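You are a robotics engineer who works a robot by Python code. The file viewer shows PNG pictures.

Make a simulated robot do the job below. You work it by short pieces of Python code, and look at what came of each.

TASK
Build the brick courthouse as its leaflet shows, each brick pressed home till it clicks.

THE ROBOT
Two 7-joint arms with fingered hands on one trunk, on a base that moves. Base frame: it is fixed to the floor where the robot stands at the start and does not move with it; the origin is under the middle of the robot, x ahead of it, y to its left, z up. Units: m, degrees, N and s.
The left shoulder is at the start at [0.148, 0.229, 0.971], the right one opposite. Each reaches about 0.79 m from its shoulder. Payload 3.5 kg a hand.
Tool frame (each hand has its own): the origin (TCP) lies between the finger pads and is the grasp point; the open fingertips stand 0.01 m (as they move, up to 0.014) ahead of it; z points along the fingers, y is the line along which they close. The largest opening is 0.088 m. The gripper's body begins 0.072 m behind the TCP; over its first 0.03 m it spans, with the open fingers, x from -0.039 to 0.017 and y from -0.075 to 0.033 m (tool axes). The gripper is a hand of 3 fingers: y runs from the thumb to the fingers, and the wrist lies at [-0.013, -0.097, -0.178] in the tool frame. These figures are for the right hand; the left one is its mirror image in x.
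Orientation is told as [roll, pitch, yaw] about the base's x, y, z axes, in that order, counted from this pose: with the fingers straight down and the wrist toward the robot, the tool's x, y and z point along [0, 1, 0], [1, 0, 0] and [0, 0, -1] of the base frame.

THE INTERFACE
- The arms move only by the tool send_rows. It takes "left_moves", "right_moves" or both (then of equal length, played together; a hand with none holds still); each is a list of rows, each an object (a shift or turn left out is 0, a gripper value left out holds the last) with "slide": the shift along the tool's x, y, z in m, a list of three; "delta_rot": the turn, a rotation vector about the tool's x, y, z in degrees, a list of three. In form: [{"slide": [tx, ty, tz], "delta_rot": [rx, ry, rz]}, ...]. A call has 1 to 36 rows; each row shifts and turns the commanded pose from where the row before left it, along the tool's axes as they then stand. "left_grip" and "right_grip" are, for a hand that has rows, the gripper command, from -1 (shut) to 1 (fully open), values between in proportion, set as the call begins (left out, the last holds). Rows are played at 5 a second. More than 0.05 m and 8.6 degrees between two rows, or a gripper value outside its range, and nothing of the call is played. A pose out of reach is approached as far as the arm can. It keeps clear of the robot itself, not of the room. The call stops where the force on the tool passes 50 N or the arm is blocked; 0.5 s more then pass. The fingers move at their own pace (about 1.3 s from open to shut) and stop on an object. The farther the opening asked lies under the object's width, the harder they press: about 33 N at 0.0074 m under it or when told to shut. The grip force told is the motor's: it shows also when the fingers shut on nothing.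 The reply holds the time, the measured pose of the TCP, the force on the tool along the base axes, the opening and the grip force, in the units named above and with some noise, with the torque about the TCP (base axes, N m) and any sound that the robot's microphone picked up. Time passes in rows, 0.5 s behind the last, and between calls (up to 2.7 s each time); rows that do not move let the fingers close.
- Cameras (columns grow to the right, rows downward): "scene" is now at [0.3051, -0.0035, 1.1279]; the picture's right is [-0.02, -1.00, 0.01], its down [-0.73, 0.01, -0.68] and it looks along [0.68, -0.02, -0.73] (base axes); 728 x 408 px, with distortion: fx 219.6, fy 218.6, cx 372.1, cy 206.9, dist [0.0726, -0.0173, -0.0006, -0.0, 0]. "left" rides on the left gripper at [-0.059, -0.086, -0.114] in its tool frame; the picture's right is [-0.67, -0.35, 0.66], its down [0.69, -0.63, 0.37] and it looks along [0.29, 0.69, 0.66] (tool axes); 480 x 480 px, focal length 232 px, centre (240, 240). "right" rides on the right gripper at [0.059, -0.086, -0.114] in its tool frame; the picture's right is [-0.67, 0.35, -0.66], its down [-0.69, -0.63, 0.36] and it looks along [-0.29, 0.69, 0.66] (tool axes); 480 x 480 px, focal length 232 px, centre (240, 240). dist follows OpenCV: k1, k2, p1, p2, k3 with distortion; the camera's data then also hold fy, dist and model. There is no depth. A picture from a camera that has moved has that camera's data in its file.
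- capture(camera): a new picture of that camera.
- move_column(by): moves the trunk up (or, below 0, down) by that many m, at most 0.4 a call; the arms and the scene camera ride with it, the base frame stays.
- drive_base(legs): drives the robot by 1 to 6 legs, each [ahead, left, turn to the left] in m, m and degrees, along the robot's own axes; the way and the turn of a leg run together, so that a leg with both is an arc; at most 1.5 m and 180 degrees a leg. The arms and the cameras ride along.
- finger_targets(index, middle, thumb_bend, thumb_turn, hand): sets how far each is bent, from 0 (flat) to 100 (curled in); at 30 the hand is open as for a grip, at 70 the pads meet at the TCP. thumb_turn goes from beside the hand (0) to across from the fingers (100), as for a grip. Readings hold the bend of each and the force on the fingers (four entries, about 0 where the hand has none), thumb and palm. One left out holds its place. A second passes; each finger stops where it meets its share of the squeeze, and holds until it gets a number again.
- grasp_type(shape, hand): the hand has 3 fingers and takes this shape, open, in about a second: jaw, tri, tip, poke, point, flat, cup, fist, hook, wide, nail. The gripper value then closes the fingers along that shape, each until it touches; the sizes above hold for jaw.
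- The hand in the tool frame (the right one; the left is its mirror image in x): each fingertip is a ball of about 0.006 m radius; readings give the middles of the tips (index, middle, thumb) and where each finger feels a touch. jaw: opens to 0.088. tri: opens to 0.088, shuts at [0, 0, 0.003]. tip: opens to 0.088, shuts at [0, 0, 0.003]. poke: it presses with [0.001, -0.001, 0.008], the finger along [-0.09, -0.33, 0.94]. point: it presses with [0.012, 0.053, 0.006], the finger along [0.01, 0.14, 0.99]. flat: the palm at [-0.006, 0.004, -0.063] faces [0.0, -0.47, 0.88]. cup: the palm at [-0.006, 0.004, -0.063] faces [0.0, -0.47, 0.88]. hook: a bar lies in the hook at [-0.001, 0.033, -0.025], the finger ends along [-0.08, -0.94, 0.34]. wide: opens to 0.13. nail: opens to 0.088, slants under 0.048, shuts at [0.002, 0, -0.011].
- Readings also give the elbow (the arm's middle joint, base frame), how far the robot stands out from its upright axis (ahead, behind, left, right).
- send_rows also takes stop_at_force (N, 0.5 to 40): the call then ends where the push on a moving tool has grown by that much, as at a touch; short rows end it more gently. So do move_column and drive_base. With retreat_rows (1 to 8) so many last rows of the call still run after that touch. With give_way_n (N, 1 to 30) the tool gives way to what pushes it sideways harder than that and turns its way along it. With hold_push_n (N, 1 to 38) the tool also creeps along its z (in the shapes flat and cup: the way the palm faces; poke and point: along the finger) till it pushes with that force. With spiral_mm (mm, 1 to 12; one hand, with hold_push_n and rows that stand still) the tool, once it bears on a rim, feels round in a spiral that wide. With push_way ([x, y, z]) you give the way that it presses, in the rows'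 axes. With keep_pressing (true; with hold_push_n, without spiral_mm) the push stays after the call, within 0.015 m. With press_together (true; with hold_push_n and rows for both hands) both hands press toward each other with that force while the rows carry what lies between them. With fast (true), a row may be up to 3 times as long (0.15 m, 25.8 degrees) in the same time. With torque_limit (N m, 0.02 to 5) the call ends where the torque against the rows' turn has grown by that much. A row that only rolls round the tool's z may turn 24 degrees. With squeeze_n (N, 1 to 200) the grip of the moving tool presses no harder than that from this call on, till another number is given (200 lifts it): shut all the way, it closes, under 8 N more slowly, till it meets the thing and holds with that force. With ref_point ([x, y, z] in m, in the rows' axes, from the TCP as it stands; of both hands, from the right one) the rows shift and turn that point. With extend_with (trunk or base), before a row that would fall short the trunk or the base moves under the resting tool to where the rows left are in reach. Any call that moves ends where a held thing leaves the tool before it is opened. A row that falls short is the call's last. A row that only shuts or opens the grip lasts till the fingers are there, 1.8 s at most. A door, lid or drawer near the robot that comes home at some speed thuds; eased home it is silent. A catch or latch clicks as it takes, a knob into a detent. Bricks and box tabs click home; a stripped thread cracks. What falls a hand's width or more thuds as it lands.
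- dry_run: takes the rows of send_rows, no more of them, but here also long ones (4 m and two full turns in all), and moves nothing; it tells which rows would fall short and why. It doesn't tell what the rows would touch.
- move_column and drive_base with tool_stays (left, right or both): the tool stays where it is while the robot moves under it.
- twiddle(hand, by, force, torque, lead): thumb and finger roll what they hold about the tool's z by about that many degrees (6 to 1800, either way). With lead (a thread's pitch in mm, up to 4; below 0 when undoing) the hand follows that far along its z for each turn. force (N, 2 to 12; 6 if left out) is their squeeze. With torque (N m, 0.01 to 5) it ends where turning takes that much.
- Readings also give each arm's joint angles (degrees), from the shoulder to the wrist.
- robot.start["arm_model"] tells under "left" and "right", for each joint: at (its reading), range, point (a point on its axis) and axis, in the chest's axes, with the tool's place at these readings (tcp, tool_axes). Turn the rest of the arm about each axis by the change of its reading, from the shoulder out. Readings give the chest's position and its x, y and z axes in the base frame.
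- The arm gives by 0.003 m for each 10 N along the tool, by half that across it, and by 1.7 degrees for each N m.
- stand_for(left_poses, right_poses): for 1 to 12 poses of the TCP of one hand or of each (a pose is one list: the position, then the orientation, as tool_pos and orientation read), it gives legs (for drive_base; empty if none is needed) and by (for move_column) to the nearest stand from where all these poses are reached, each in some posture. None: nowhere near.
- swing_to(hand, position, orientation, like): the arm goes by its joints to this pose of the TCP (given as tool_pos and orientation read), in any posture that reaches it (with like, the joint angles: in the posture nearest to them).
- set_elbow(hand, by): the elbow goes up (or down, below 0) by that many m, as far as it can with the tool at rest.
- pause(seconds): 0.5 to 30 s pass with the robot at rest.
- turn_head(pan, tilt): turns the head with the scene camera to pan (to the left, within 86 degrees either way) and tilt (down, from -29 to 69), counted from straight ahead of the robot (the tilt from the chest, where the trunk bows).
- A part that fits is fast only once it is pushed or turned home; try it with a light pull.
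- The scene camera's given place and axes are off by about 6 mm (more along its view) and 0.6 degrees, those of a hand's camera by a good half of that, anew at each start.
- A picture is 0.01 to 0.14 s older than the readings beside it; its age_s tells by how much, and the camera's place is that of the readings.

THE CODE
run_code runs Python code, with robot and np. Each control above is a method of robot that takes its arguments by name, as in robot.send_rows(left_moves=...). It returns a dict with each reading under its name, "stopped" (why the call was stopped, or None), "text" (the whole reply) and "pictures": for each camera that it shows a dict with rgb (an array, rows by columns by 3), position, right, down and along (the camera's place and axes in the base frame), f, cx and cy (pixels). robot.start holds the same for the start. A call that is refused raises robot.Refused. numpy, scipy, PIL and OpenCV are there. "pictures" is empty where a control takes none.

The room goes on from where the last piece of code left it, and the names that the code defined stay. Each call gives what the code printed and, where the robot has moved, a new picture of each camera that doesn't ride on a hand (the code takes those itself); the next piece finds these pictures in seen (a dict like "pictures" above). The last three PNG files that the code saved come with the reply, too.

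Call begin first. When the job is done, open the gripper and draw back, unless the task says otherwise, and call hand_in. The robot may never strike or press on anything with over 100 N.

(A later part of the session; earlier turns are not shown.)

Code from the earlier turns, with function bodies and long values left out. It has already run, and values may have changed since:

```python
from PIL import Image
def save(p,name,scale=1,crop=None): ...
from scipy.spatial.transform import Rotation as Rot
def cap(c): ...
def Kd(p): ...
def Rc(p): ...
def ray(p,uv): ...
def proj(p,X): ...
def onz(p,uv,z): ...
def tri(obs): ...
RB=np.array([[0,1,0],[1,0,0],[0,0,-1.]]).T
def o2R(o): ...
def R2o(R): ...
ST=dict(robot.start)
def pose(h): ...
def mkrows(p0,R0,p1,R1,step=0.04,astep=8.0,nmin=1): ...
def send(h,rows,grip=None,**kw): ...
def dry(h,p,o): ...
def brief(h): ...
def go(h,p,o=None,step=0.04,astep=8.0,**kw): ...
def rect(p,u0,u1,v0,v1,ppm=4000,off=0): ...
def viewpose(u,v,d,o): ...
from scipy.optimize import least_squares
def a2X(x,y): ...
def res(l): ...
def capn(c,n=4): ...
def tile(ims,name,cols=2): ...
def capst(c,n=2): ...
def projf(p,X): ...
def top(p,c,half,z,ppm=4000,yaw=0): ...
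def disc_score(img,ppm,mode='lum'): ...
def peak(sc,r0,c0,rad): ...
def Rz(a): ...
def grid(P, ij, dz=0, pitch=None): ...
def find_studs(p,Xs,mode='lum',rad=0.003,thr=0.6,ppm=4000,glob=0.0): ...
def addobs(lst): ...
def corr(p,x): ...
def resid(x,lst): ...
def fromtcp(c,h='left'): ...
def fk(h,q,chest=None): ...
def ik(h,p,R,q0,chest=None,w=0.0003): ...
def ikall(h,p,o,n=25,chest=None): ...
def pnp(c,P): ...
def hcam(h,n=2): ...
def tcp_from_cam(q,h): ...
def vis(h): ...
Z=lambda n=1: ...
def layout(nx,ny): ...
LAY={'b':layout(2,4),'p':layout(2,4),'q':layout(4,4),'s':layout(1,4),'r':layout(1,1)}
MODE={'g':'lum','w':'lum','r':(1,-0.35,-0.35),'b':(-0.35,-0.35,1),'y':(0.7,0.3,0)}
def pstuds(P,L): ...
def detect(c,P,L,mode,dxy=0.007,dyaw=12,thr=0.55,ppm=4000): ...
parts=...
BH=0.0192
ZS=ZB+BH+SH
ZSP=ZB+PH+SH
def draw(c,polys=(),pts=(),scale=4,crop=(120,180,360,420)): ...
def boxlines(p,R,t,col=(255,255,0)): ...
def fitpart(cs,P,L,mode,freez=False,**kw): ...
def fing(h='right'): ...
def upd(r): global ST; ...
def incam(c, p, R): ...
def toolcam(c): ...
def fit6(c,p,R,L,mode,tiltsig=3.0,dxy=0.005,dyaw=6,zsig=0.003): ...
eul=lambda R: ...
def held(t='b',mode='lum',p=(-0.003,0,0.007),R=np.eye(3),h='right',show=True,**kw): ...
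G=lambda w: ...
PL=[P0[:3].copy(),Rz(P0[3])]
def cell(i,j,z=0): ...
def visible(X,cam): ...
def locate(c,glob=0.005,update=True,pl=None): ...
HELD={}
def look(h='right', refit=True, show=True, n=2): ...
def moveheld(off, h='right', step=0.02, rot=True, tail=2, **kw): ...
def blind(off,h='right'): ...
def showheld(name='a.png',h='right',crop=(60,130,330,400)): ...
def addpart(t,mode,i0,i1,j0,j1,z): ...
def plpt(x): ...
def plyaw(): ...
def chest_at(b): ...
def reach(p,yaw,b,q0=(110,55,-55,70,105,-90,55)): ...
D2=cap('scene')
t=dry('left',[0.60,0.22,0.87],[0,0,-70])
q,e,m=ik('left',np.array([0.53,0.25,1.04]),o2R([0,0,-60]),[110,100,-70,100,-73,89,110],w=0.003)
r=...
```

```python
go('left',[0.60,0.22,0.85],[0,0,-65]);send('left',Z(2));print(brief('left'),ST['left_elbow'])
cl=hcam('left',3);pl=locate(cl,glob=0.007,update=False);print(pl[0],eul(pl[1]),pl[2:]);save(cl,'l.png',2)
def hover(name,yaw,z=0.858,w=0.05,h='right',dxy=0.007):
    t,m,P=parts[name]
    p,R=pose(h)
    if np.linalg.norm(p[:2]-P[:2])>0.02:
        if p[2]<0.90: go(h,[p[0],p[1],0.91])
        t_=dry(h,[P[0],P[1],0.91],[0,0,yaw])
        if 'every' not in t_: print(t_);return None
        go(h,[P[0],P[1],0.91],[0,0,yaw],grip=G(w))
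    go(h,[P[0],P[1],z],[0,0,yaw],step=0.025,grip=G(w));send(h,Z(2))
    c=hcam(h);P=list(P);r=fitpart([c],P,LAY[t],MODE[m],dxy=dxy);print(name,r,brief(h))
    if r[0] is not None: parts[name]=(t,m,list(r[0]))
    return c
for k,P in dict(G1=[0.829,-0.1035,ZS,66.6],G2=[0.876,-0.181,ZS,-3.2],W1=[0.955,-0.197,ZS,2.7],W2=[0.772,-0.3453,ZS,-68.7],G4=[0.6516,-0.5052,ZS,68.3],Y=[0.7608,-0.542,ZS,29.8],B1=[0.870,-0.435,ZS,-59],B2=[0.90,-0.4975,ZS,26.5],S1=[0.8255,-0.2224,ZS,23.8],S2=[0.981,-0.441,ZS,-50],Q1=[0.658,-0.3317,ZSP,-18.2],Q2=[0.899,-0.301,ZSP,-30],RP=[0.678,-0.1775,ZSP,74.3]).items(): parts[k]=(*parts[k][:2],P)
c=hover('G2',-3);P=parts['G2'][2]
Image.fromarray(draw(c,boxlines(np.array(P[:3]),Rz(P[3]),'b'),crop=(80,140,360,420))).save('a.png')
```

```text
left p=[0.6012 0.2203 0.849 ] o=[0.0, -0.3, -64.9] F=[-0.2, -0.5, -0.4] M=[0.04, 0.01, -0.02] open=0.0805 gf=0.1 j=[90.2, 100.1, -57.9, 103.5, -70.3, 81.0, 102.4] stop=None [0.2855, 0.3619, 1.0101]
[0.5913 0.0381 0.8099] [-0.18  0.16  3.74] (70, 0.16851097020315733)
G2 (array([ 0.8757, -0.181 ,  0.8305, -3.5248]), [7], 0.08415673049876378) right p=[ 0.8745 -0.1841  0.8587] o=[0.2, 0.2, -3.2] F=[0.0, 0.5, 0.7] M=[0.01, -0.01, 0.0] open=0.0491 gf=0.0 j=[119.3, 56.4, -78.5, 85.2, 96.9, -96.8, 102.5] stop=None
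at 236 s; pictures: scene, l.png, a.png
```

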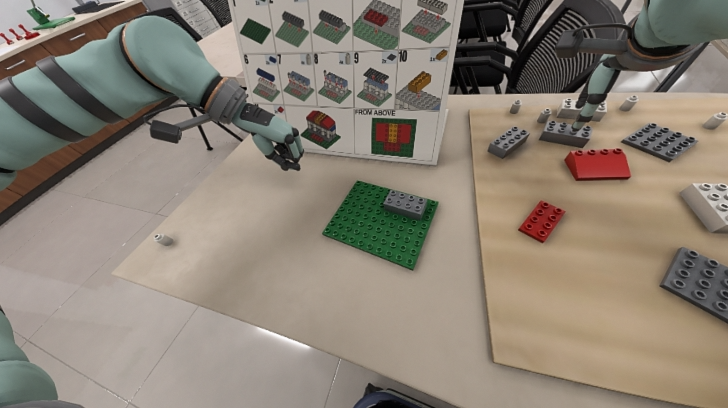

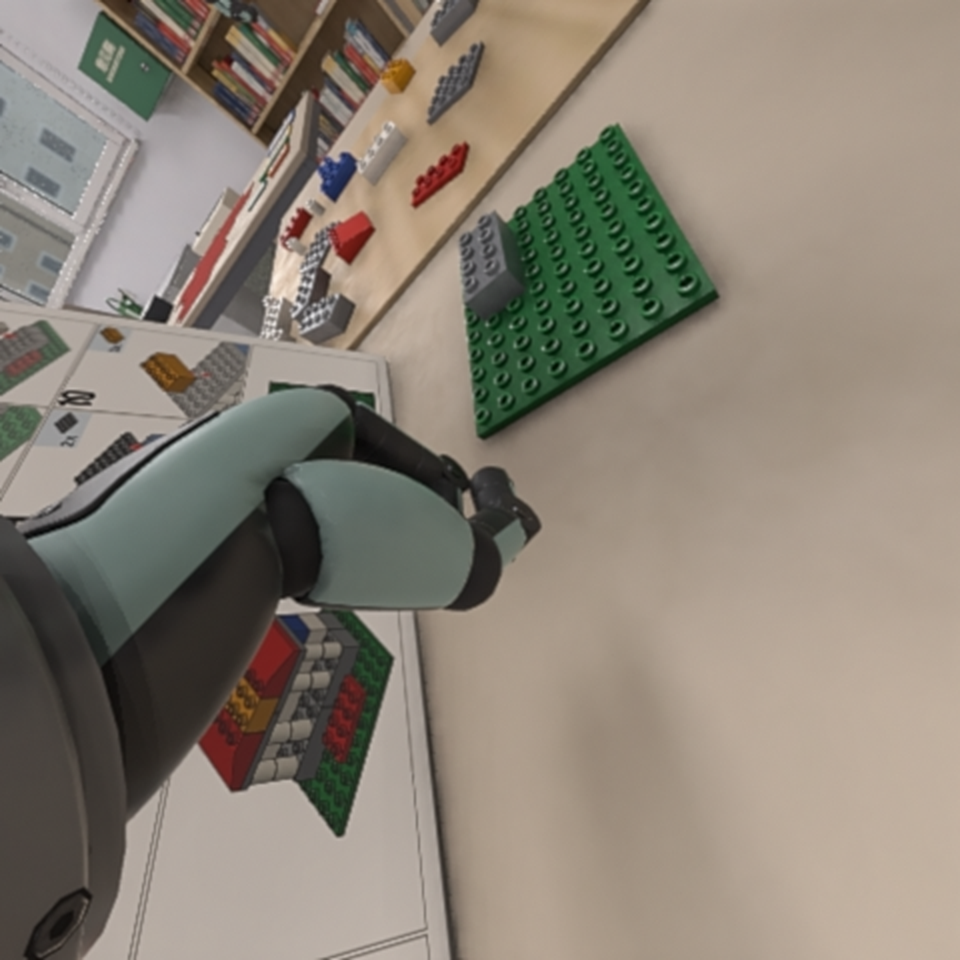

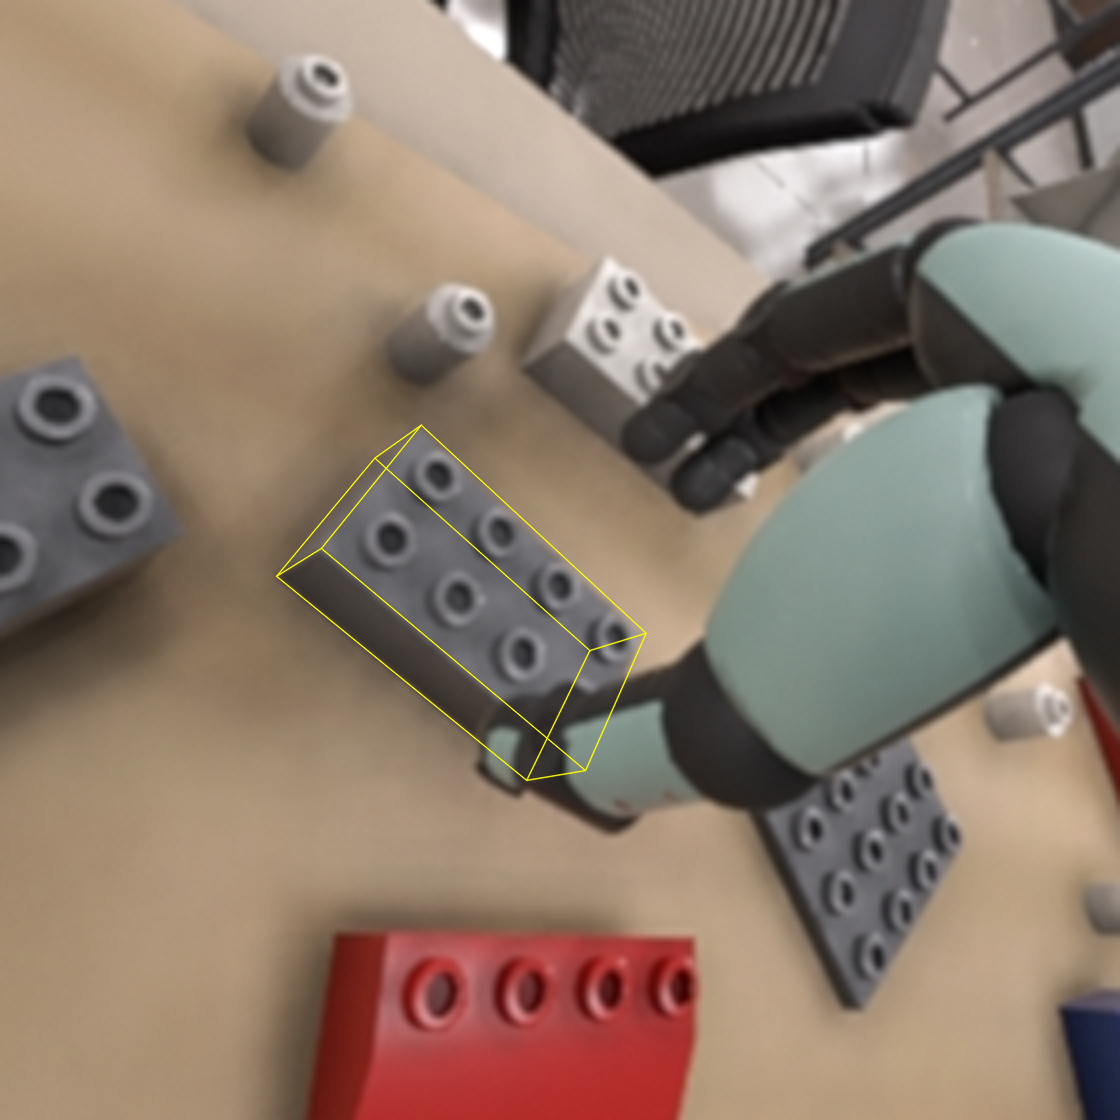

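```python
def grab(name,yawoff,width,zt=0.8245,h='right',sq=12,wopen=0.014,under=(0.008,0.018),shift=(0,0),lift=0.085):
    t,m,P=parts[name];P=np.array(P);yaw=P[3]+yawoff;ctr=P[:2]+Rz(P[3])[:2,:2]@np.array(shift)
    send(h,Z(1),grip=G(width+wopen))
    go(h,[*ctr,zt+0.018],[0,0,yaw],step=0.01);send(h,Z(1))
    c=hcam(h);r=fitpart([c],P,LAY[t],MODE[m],dxy=0.004,dyaw=4);print('fit',r,c['tp'])
    if r[0] is not None and r[2]<0.3:P=r[0];parts[name]=(t,m,list(P));yaw=P[3]+yawoff;ctr=P[:2]+Rz(P[3])[:2,:2]@np.array(shift)
    r=go(h,[*ctr,zt],[0,0,yaw],step=0.003,stop_at_force=4)
    if r['stopped']:print(brief(h),fing(h));return None
    send(h,Z(1));c=hcam(h);r=fitpart([c],P,LAY[t],MODE[m],dxy=0.004,dyaw=4);print('fit',r,c['tp'])
    if r[0] is not None and r[2]<0.3:
        P=r[0];ctr=P[:2]+Rz(P[3])[:2,:2]@np.array(shift)
        if np.linalg.norm(ctr-c['tp'][:2])>0.0015 or abs(c['tp'][2]-zt)>0.0012: go(h,[*ctr,zt]);send(h,Z(2));c=hcam(h)
    U=c['R']@RB.T;p0=U.T@(P[:3]-c['tp']);R0_=U.T@Rz(P[3])
    send(h,Z(2),grip=G(width+0.002),squeeze_n=sq)
    for u in under: send(h,Z(2),grip=G(max(width-u,0)),squeeze_n=sq)
    print(brief(h))
    send(h,[{'slide':[0,0,-0.003]}]*3+Z(1))
    r,c=held(t,MODE[m],p0,R0_,h)
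    if r is None: r=(p0,R0_)
    HELD[h]=dict(t=t,mode=MODE[m],p=r[0],R=r[1],p0=p0,R0=R0_,name=name)
    if lift: send(h,[{'slide':[0,0,-lift/5]}]*5)
    return c
def carry(tp,tyaw=0,h='right',zc=0.92,off=(0,0,0.03)):
    H=HELD[h];H['tp']=np.array(tp);H['tR']=Rz(tyaw)
    p,R=blind(off,h);p0,_=pose(h)
    if p0[2]<zc-0.01: go(h,[p0[0],p0[1],zc],step=0.025)
    p0,R0_=pose(h);t=robot.dry_run(**{h+'_moves':mkrows(p0,R0_,[p[0],p[1],max(zc,p[2])],R,0.035,7)[:36]})['text']
    if 'every' not in t:print(t);return False
    go(h,[p[0],p[1],max(zc,p[2])],R,step=0.035,astep=7);go(h,p,R,step=0.02);send(h,Z(1));print(brief(h));return True
c=grab('G2',0,0.0318)
if c is not None and carry(cell(2.5,5.5,BH)):
    look();moveheld([0,0.002,0.03]);look();im=showheld(None)
    cl=hcam('left',3);tile([im,draw(cl,crop=(160,20,430,290))],'a.png')
```

```text
fit (array([ 0.8756, -0.1819,  0.8305, -3.2549]), [7], 0.12568341234592825) [ 0.8764 -0.1818  0.8414]
fit (array([ 0.876 , -0.1817,  0.8305, -3.0956]), [6], 0.14418723716830423) [ 0.8753 -0.1803  0.8277]
right p=[ 0.8761 -0.1808  0.8222] o=[0.1, -0.1, -3.1] F=[1.0, 0.4, -0.1] M=[-0.02, -0.02, -0.01] open=0.0231 gf=11.8 j=[115.7, 55.4, -79.2, 86.0, 92.0, -93.5, 103.7] stop=None
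held (array([ 0.0021, -0.002 ,  0.0064]), array([-0.24,  1.56,  0.77]), 5, 0.18) open 0.023 gf 12.3 ff=[6.3, 3.6, 0.1, 0.0, 9.8, 0.1] tips=[[0.0046, 0.0155, 0.0021], [-0.0087, 0.0169, 0.0028], [-0.0001, -0.0169, 0.002]] touch=[[0.0046, 0.0158, 0.0026], [-0.0084, 0.0155, 0.0066], [-0.0004, -0.0157, 0.0019]]
right p=[0.6222 0.0728 0.8537] o=[0.2, -1.5, 3.3] F=[-0.3, 0.1, 0.2] M=[-0.02, 0.03, -0.01] open=0.023 gf=11.8 j=[141.8, 15.9, -88.0, 85.3, 114.1, -108.0, 143.4] stop=None
err mm [ 2.6 -1.1 32.6] deg [-0.19  0.69  0.22] | hand [ 1.7 -1.5  7.3] [-0.3   2.48  0.72] n=5 e=0.08 | plate [0.591  0.0383 0.8094] [0.07 0.28 3.8 ] n=56 e=0.24
err mm [-0.   2.5 28.2] deg [ 0.11  0.32 -0.26] | hand [ 1.5 -1.4  7.5] [-0.32  2.62  0.65] n=5 e=0.06 | plate [0.5905 0.038  0.8112] [-0.05  0.19  3.73] n=56 e=0.26
at 252 s; pictures: scene
```

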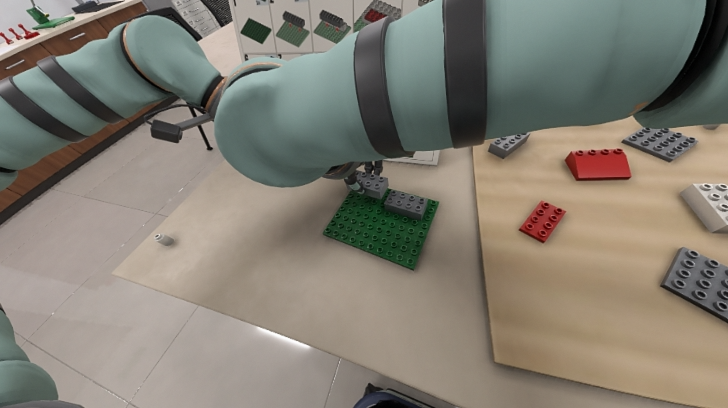

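```python
import os
print(os.listdir('.'))
def fitmulti(cs,p,R,L,mode,R0_=None,tiltsig=3.0,thr=0.6):
    # cs: pictures whose cameras are given in the same frame as (p,R)
    O=[]
    for c in cs:
        q=incam(c,p,R);o,Pb=detect(q,[0,0,0,0],L,mode,dxy=0.0025,dyaw=1.5,thr=thr)
        O+=[(c,L[a[0]],a[1]) for a in o]
    R0_=R if R0_ is None else R0_
    def f(x):
        R2=R@Rot.from_rotvec(x[3:]).as_matrix()
        return np.r_[np.concatenate([projf(c,R2@l+p+x[:3])-uv for c,l,uv in O]),Rot.from_matrix(R2@R0_.T).as_rotvec()/np.radians(tiltsig)*0.1]
    for k in range(6):
        s=least_squares(f,np.zeros(6),loss='soft_l1',f_scale=0.2,x_scale=[1e-3]*3+[1e-2]*3)
        e=np.linalg.norm(s.fun[:-3].reshape(-1,2),axis=1)
        if e.max()<max(0.45,2.5*np.median(e)) or len(e)<=3:break
        O.pop(int(e.argmax()))
    return p+s.x[:3],R@Rot.from_rotvec(s.x[3:]).as_matrix(),[sum(o[0] is c for o in O) for c in cs],float(np.sqrt(np.mean(e**2)))
def look2(h='right'):
    o='left' if h=='right' else 'right'
    look(h);H=HELD[h];cl=hcam(o,3);pll=locate(cl,update=False);ql=incam(cl,pll[0],pll[1]);qr=incam(H['c'],*H['pl'][:2])
    r=fitmulti([qr,ql],H['pp'],H['Rp'],LAY[H['t']],H['mode']);H['ql']=ql;H['qr']=qr
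    print(f"  two views: err mm {((r[0]-H['tp'])*1000).round(1)} deg {eul(r[1]@H['tR'].T)} n={r[2]} e={r[3]:.2f} (left plate n={pll[2]} e={pll[3]:.2f})")
    if min(r[2])>=2:
        H['pp'],H['Rp']=r[:2];pl=H['pl'];H['pb']=pl[0]+pl[1]@r[0];H['Rb']=pl[1]@r[1]
        U=H['c']['R']@RB.T;H['p']=U.T@(H['pb']-H['c']['tp']);H['R']=U.T@H['Rb']
    return H['pp']-H['tp'],eul(H['Rp']@H['tR'].T)
def around(q,X,lines,half=60,scale=6,pts=()):
    u,v=projf(q,np.array(X));u=int(np.clip(u,half,q['rgb'].shape[1]-half));v=int(np.clip(v,half,q['rgb'].shape[0]-half))
    return draw(q,lines,pts,scale=scale,crop=(u-half,v-half,u+half,v+half))
def show2(name='a.png',h='right'):
    H=HELD[h];L=boxlines(H['pp'],H['Rp'],H['t'])+boxlines(H['tp'],H['tR'],H['t'],(255,0,255))
    tile([around(H['qr'],H['pp']-[0,0,0.01],L,80,5),around(H['ql'],H['pp']-[0,0,0.01],L,57,7)],name)
look2();show2('b.png')
```

```text
['now.json', '.link', 'r.png', '.new', 'a.png', 'v0.png', '.mark', 'v1.png', 'c.png', 's.png', 'v2.png', '.shown', 'l.png', 'printed.txt', 'pics', 'b.png']
err mm [-0.   2.5 28.3] deg [ 0.09  0.32 -0.27] | hand [ 1.5 -1.4  7.5] [-0.34  2.64  0.64] n=5 e=0.06 | plate [0.5905 0.038  0.8112] [-0.06  0.21  3.73] n=55 e=0.25
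  two views: err mm [-1.   3.  29.4] deg [ 0.14  0.8  -0.26] n=[5, 7] e=0.17 (left plate n=60 e=0.29)
at 252 s; pictures: b.png
```

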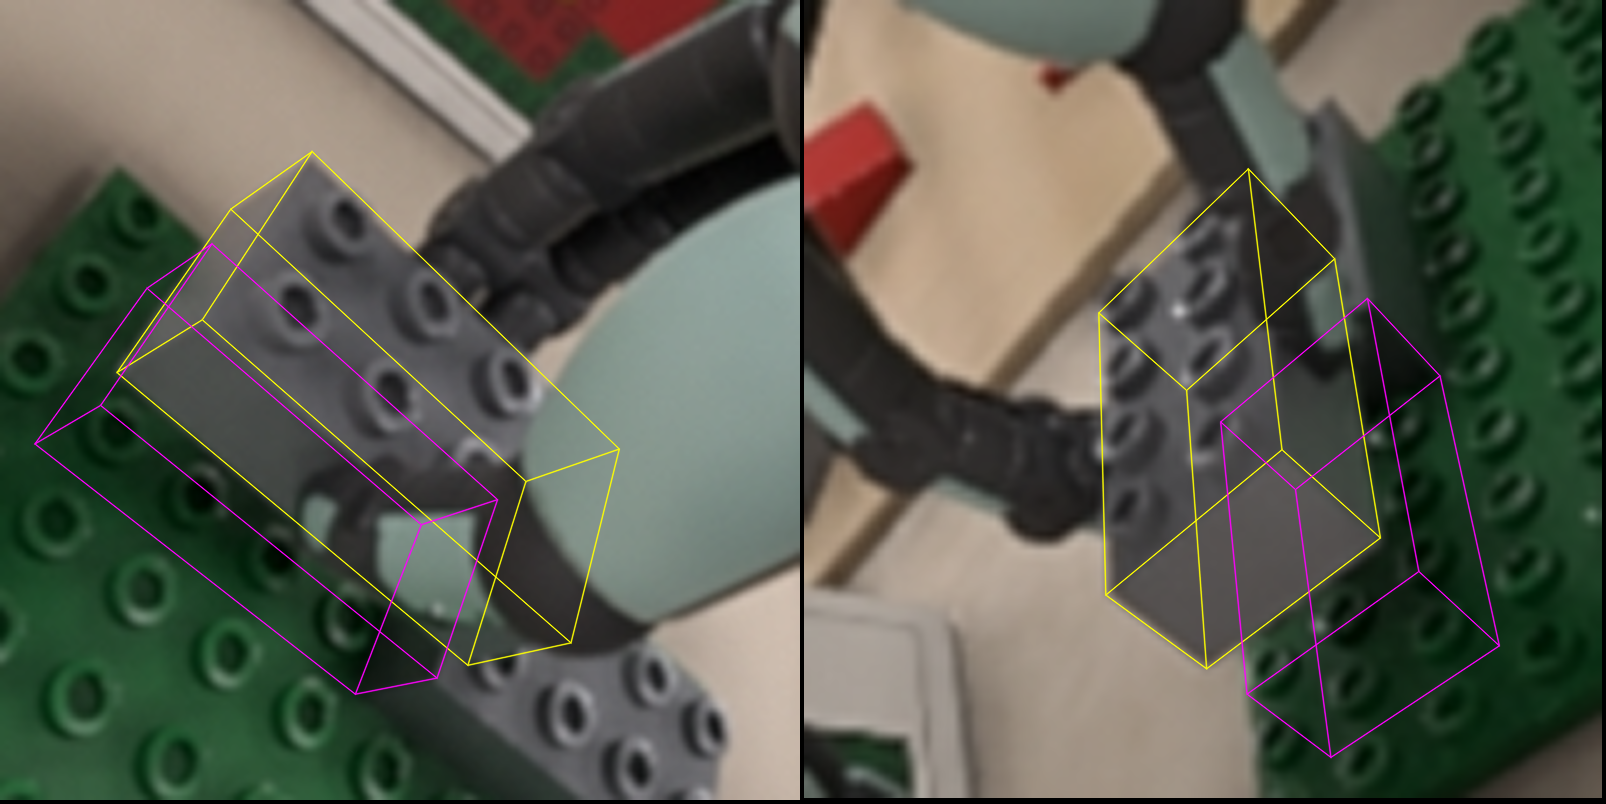

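```python
def align(off,tol=0.0005,n=5,h='right',ztol=0.0012):
    off=np.array(off)
    for k in range(n):
        e,a=look2(h)
        if np.abs((e-off)[:2]).max()<tol and abs(e[2]-off[2])<ztol and np.abs(a).max()<0.8:return True
        r=moveheld(off,h,rot=np.abs(a).max()>0.5,step=0.005)
    e,a=look2(h);return np.abs((e-off)[:2]).max()<tol*1.5
moveheld([0,0.0025,0.012],step=0.006,stop_at_force=5);look2()
moveheld([0,0.0005,0.006],step=0.003)
ok=align([0,0.0002,0.0055]);print(ok,brief('right'))
if ok:
    r=send('right',Z(6),hold_push_n=4);print(brief('right'));look2()
    r=send('right',Z(8),hold_push_n=12);print(brief('right'));look2()
show2('b.png')
```

```text
err mm [-0.2  2.3 11.5] deg [-0.16 -0.3  -0.19] | hand [ 1.4 -1.3  7.6] [-0.29  2.75  0.64] n=5 e=0.10 | plate [0.5897 0.0374 0.8109] [-0.06  0.24  3.63] n=51 e=0.28
  two views: err mm [-1.1  2.8 12.5] deg [-0.17  0.36 -0.2 ] n=[5, 8] e=0.16 (left plate n=54 e=0.29)
err mm [ 1.7 -0.6  4.8] deg [ 0.3  -0.89  0.34] | hand [ 1.3 -1.2  7.8] [0.03 2.64 0.7 ] n=5 e=0.09 | plate [0.5901 0.0374 0.8103] [-0.01  0.43  3.57] n=49 e=0.27
  two views: err mm [ 0.9 -0.2  5.6] deg [ 0.14 -0.23  0.11] n=[5, 8] e=0.19 (left plate n=55 e=0.28)
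err mm [ 0.9 -0.   4.3] deg [ 0.31 -0.7   0.25] | hand [ 1.3 -1.2  7.8] [-0.01  2.7   0.59] n=5 e=0.07 | plate [0.5906 0.0383 0.8106] [-0.06  0.29  3.55] n=49 e=0.26
  two views: err mm [0.  0.4 5.2] deg [ 0.24 -0.24  0.02] n=[5, 8] e=0.16 (left plate n=58 e=0.32)
True right p=[0.6206 0.0735 0.8261] o=[0.3, -3.1, 3.2] F=[-0.3, -0.5, -0.3] M=[0.02, 0.01, 0.02] open=0.023 gf=12.1 j=[139.5, 14.4, -89.8, 87.3, 109.6, -106.9, 146.8] stop=None
right p=[0.6215 0.0728 0.8239] o=[0.3, -3.1, 3.2] F=[-1.3, -1.3, 3.9] M=[0.0, -0.02, -0.02] open=0.023 gf=12.7 j=[139.3, 14.2, -90.0, 87.1, 109.4, -106.8, 146.7] stop=None
err mm [0.  0.1 3.3] deg [0.31 0.06 0.57] | hand [ 0.9 -1.1  8.9] [0.02 3.48 0.93] n=5 e=0.11 | plate [0.5919 0.0377 0.8106] [-0.04  0.31  3.57] n=49 e=0.26
  two views: err mm [-0.4  0.3  3.6] deg [-0.01  0.29  0.27] n=[5, 8] e=0.20 (left plate n=56 e=0.27)
right p=[0.6205 0.0725 0.8213] o=[0.5, -3.3, 3.3] F=[-1.4, 1.2, 11.4] M=[-0.02, 0.01, 0.01] open=0.0236 gf=11.9 j=[139.1, 14.3, -90.1, 87.2, 109.0, -106.6, 146.7] stop=None
err mm [ 0.5 -0.1  2.8] deg [-0.03  0.75  0.21] | hand [ 1.2 -1.1  9.4] [-0.38  4.29  0.51] n=5 e=0.13 | plate [0.5908 0.0375 0.8088] [0.12 0.23 3.64] n=48 e=0.25
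  two views: err mm [0.1 0.1 3.2] deg [-0.13  1.02 -0.04] n=[5, 8] e=0.17 (left plate n=56 e=0.27)
at 259 s; pictures: scene, b.png
```

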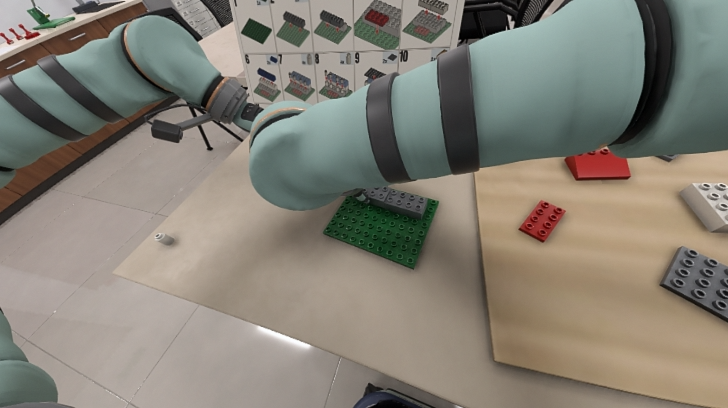

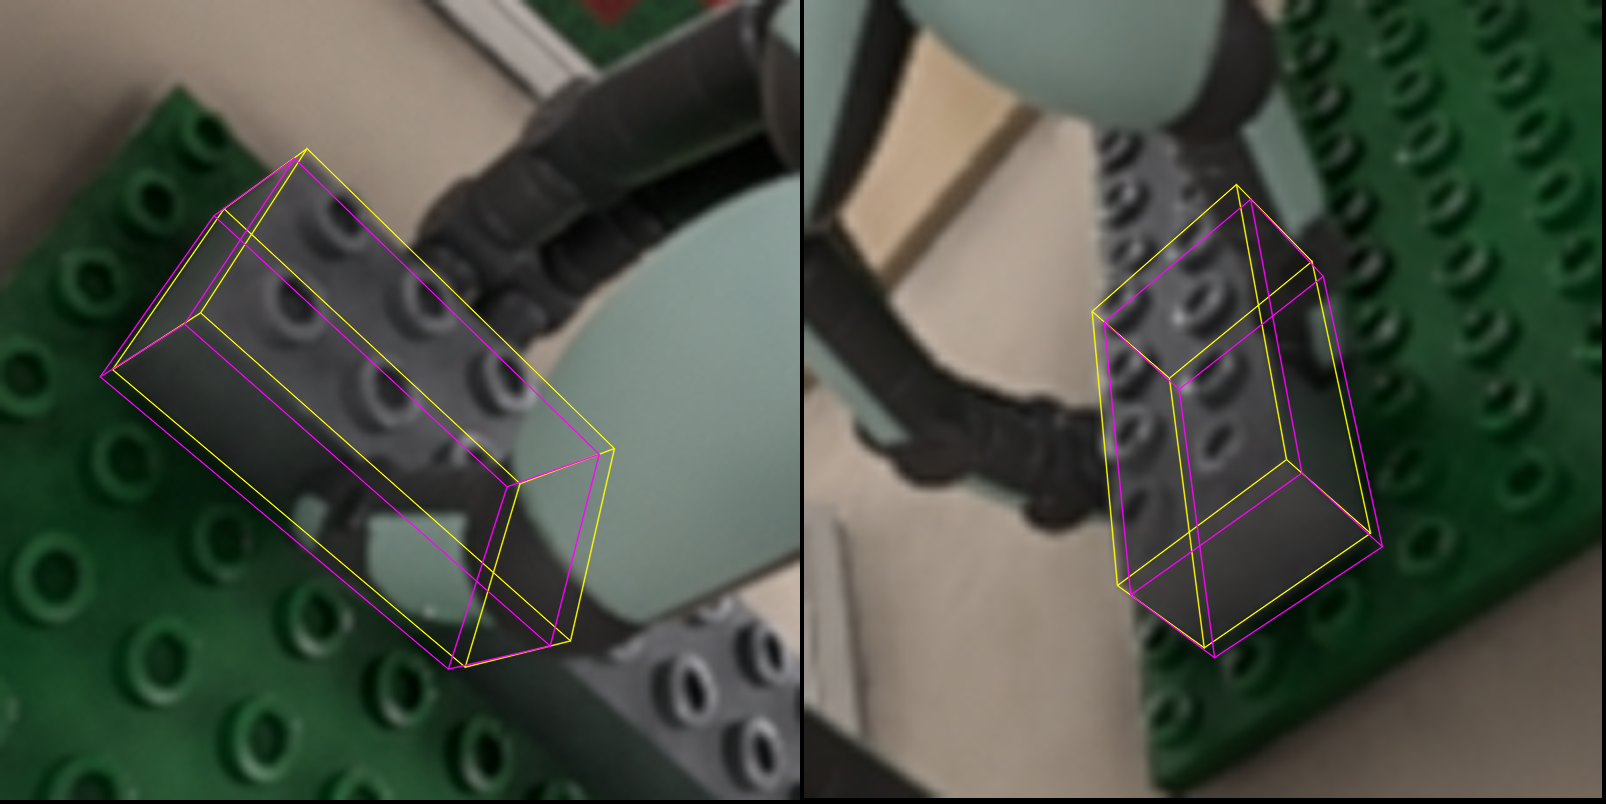

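```python
r=send('right',Z(8),hold_push_n=20);print(brief('right'),fing());look2()
```

```text
right p=[0.6218 0.072  0.8212] o=[0.3, -3.4, 3.2] F=[-0.7, -0.3, 18.7] M=[-0.04, 0.0, 0.01] open=0.0242 gf=12.1 j=[138.8, 14.1, -90.3, 87.1, 108.4, -106.4, 146.8] stop=None ff=[6.9, 11.7, 0.1, 0.0, 13.5, 0.0] tips=[[0.0034, 0.0165, 0.003], [-0.0093, 0.017, 0.0026], [-0.0003, -0.0169, 0.0026]] touch=[[0.0037, 0.0163, 0.0034], [-0.0089, 0.0162, 0.0071], [-0.0005, -0.0166, 0.0021]]
err mm [ 1.4 -0.3  1.9] deg [0.49 2.08 0.21] | hand [ 1.9 -1.2 10.3] [0.07 5.94 0.45] n=5 e=0.18 | plate [0.5916 0.0371 0.8109] [-0.15  0.46  3.47] n=50 e=0.29
  two views: err mm [0.6 0.2 2.8] deg [0.49 2.68 0.03] n=[5, 8] e=0.20 (left plate n=54 e=0.37)
at 261 s; pictures: scene
```

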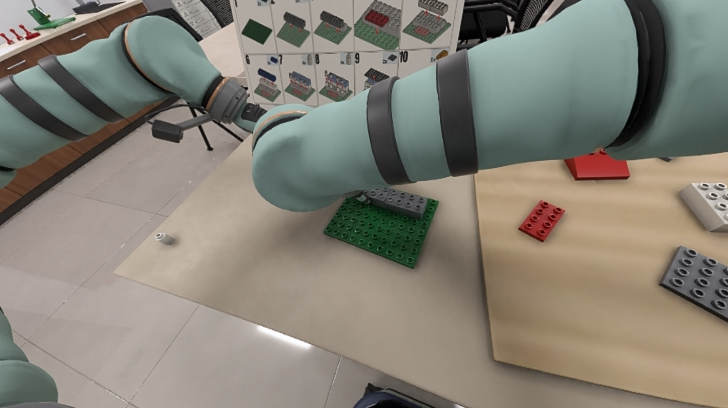

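```python
def seat(tp,t,mode,tR=np.eye(3),h='right',guess=(0,0,0.002),show=None):
    # pose of a released part in the plate frame, from both hand cameras
    qs=[]
    for k in(h,'left' if h=='right' else 'right'):
        c=hcam(k,2);pl=locate(c,update=(k==h))
        if pl is not None:qs.append(incam(c,pl[0],pl[1]))
    r=fit6(qs[0],np.array(tp)+guess,tR,LAY[t],mode)
    if r is None: r=(np.array(tp)+guess,tR)
    r=fitmulti(qs,r[0],r[1],LAY[t],mode,R0_=tR)
    print(f"  seat: err mm {((r[0]-tp)*1000).round(1)} deg {eul(r[1]@tR.T)} n={r[2]} e={r[3]:.2f} plate {PL[0]} {plyaw()}")
    if show:
        L=boxlines(r[0],r[1],t)+boxlines(np.array(tp),tR,t,(255,0,255))
        tile([around(q,r[0]-[0,0,0.01],L,*a) for q,a in zip(qs,((80,5),(57,7)))],show)
    return r[0]-tp,eul(r[1]@tR.T),qs
r=send('right',Z(6),hold_push_n=3);look2()
send('right',Z(2),grip=G(0.034));send('right',Z(2),grip=G(0.046));
tp=cell(2.5,5.5,BH)
e,a,qs=seat(tp,'b','lum')
send('right',[{'slide':[0,0,-0.007]}]*4+Z(1));e,a,qs=seat(tp,'b','lum',show='b.png')
```

```text
err mm [ 1.6 -0.4  1.7] deg [0.25 2.52 0.08] | hand [ 2.2 -1.2  9.4] [-0.11  5.91  0.42] n=5 e=0.05 | plate [0.5905 0.0386 0.8112] [-0.08  0.19  3.66] n=50 e=0.29
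  two views: err mm [0.6 0.1 2.7] deg [0.58 2.87 0.21] n=[5, 8] e=0.18 (left plate n=58 e=0.28)
  seat: err mm [ 0.7 -0.1  2.2] deg [ 0.57 -0.    0.08] n=[3, 4] e=0.20 plate [0.5955 0.0385 0.8104] 5.01
  seat: err mm [ 0.9 -0.2  2.1] deg [ 0.38  0.   -0.16] n=[3, 4] e=0.15 plate [0.5949 0.0388 0.8113] 4.73
at 266 s; pictures: scene, b.png
```

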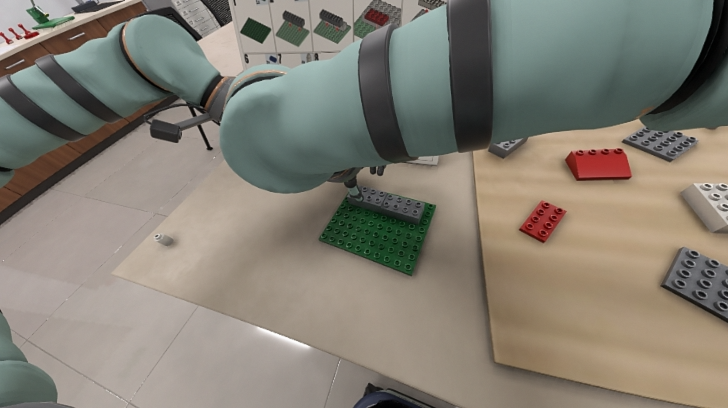

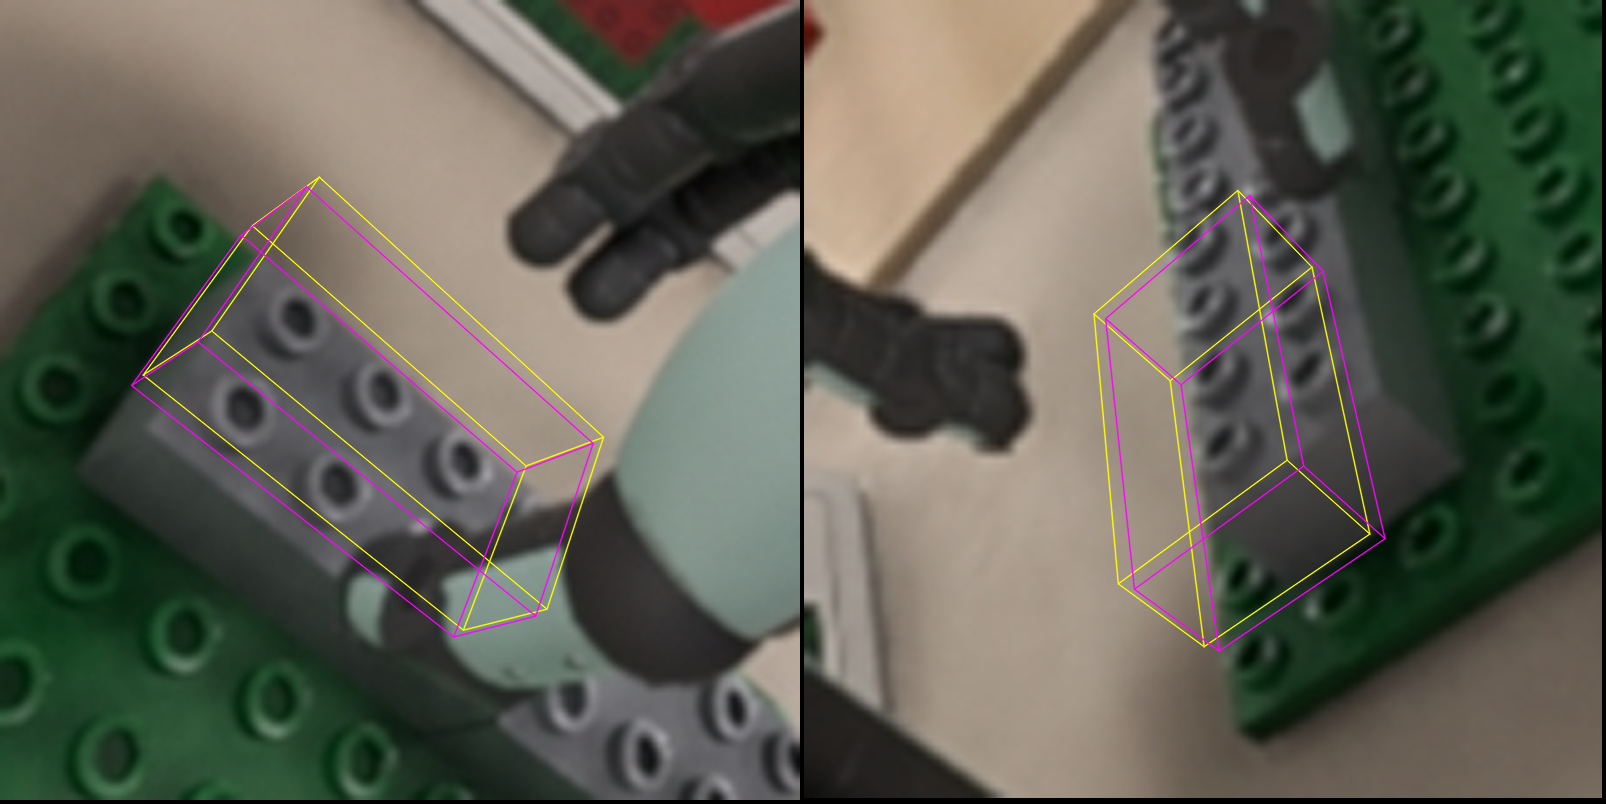

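```python
_loc=locate
def locate(c,glob=0.02,update=True,pl=None): return _loc(c,glob,update,pl)
e,a,qs=seat(tp,'b','lum',show='b.png');print(brief('right'),fing())
```

```text
seat: err mm [ 1.  -0.2  2.4] deg [ 0.47  2.69 -0.07] n=[5, 7] e=0.14 plate [0.579  0.0375 0.8113] 4.73
right p=[0.6187 0.0724 0.849 ] o=[0.3, -3.0, 3.3] F=[-0.4, 0.5, -0.7] M=[-0.01, 0.0, -0.02] open=0.0462 gf=0.0 j=[141.9, 15.4, -88.7, 86.6, 112.5, -108.0, 145.4] stop=None ff=[0.1, 0.0, 0.0, 0.1, 0.0, 0.0] tips=[[0.0047, 0.0277, 0.0025], [-0.0095, 0.0295, 0.0027], [-0.0002, -0.0302, 0.004]] touch=None
at 266 s; pictures: b.png
```

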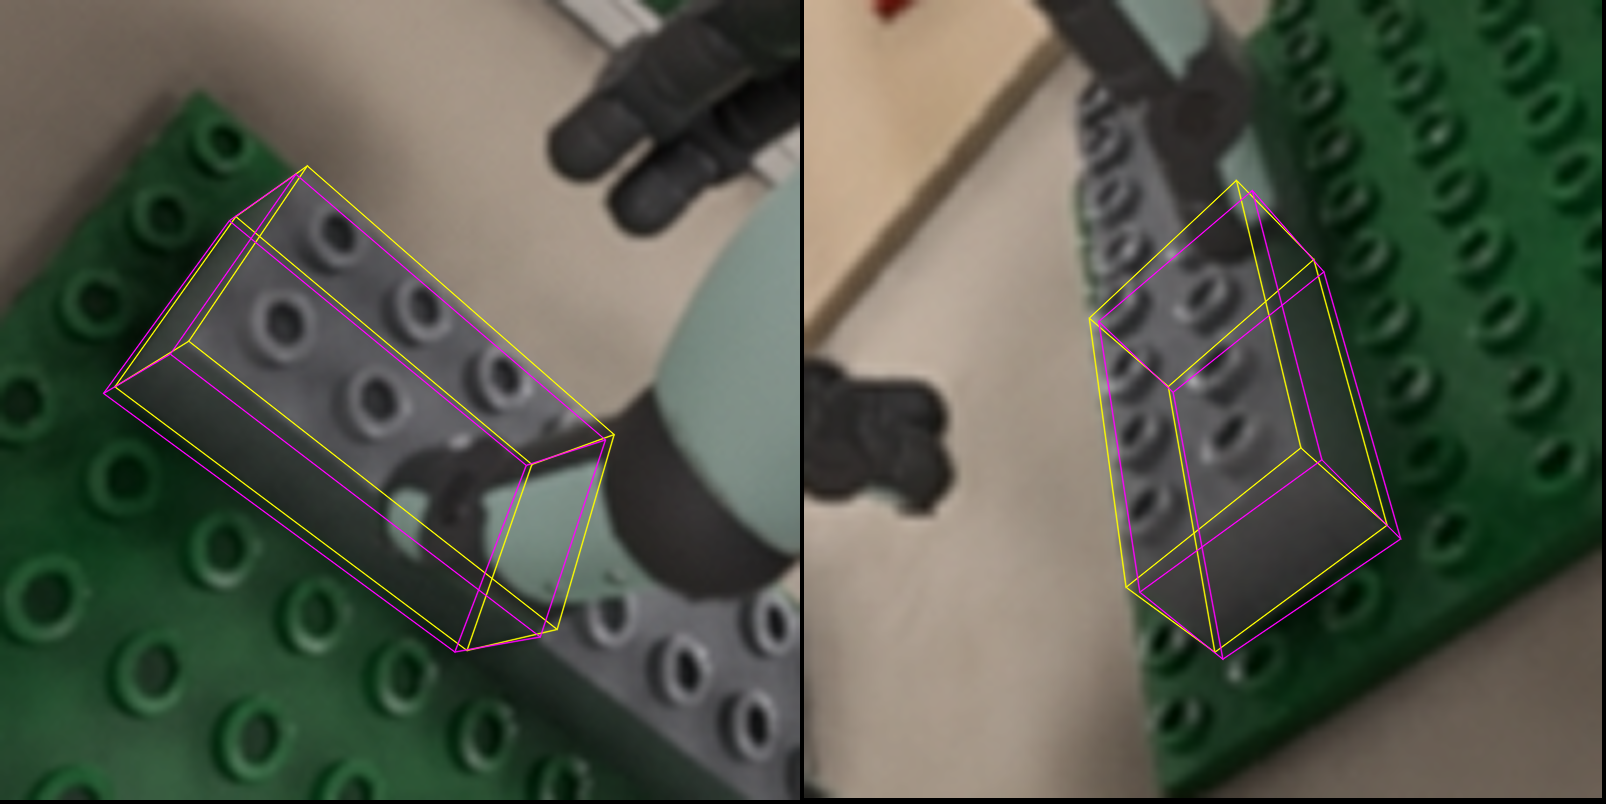

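```python
POKE=np.array([0.001,-0.001,0.008])
def vispose(h='right'):
    c=hcam(h);pl=locate(c);return c,pl
def tipto(X,h='right',tip=POKE,yaw=None,step=0.01,**kw):
    # bring the tool point 'tip' to X (plate frame) by sight
    c,pl=vispose(h);R=c['R'] if yaw is None else pl[1]@o2R([0,0,yaw])
    p1=pl[0]+pl[1]@np.array(X)-R@tip
    return send(h,mkrows(c['tp'],c['R'],p1,R,step)+Z(2),**kw)
def tipat(h='right',tip=POKE):
    c,pl=vispose(h);return pl[1].T@(c['tp']+c['R']@tip-pl[0])
def press(forces=(5,12,18,24,30),h='right',n=6):
    for f in forces:
        r=send(h,Z(n),hold_push_n=f,push_way=[0,0,1]);print(f,ST[h+'_tool_pos'],ST[h+'_ft_force'],ST[h+'_finger forces'],ST.get(h+'_touch'))
        if 'click' in r['text']:return True
    return False
send('right',[{'slide':[0,0,-0.01]}]*2)
upd(robot.grasp_type(shape='poke',hand='right'));print(brief('right'),fing())
X=cell(2.5,5.5,BH)+[0.001,0,0.0025]
tipto(X+[0,0,0.015],yaw=0);tipto(X+[0,0,0.004]);print((tipat()-X)*1000)
cl=hcam('left',1);cr=hcam('right',1);tile([around(cr,plpt(X),[],80,5),around(cl,plpt(X),[],80,5)],'b.png')
ok=press();print(ok,(tipat()-X)*1000)
send('right',[{'slide':[0,0,-0.004]}]*3+[{'slide':[0,0,-0.01]}]*2+Z(1));e,a,qs=seat(tp,'b','lum',show='c.png')
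```

```text
right p=[0.6201 0.0724 0.8684] o=[0.2, -3.2, 3.3] F=[-0.2, 0.0, -0.6] M=[0.02, -0.01, 0.01] open=0.0 gf=0.1 j=[143.8, 16.1, -87.7, 85.8, 114.9, -109.0, 144.2] stop=None ff=[0.0, 0.1, 0.0, 0.0, 0.1, 0.0] tips=[[0.002, 0.0033, 0.0038], [-0.008, -0.0036, -0.0347], [0.0099, 0.0015, -0.0325]] touch=None
[ 0.1018 -0.4089  3.7519]
5 [0.6116, 0.0715, 0.8368] [1.8, -0.5, 6.8] [7.4, 0.0, 0.0, 0.0, 0.1, 0.0] [[0.0037, 0.0024, 0.0092], None, None]
12 [0.6111, 0.0716, 0.8372] [0.4, 0.3, 12.8] [13.4, 0.0, 0.0, 0.0, 0.0, 0.0] [[0.004, 0.0034, 0.0087], None, None]
18 [0.6116, 0.0727, 0.8355] [2.2, 0.2, 19.7] [19.2, 0.0, 0.0, 0.0, 0.1, 0.0] [[0.004, 0.0037, 0.0085], None, None]
24 [0.612, 0.0726, 0.8352] [2.9, 1.6, 23.8] [23.8, 0.0, 0.1, 0.0, 0.1, 0.0] [[0.0044, 0.0023, 0.0083], None, None]
30 [0.6114, 0.0713, 0.8342] [2.4, -0.6, 30.1] [29.4, 0.1, 0.1, 0.1, 0.1, 0.0] [[0.0041, 0.0022, 0.0085], None, None]
False [ 0.8624 -0.2496 -5.4102]
  seat: err mm [2.1 0.1 1.6] deg [-0.21  6.6  -0.24] n=[6, 7] e=0.18 plate [0.5814 0.0377 0.8116] 4.29
at 280 s; pictures: scene, b.png, c.png
```

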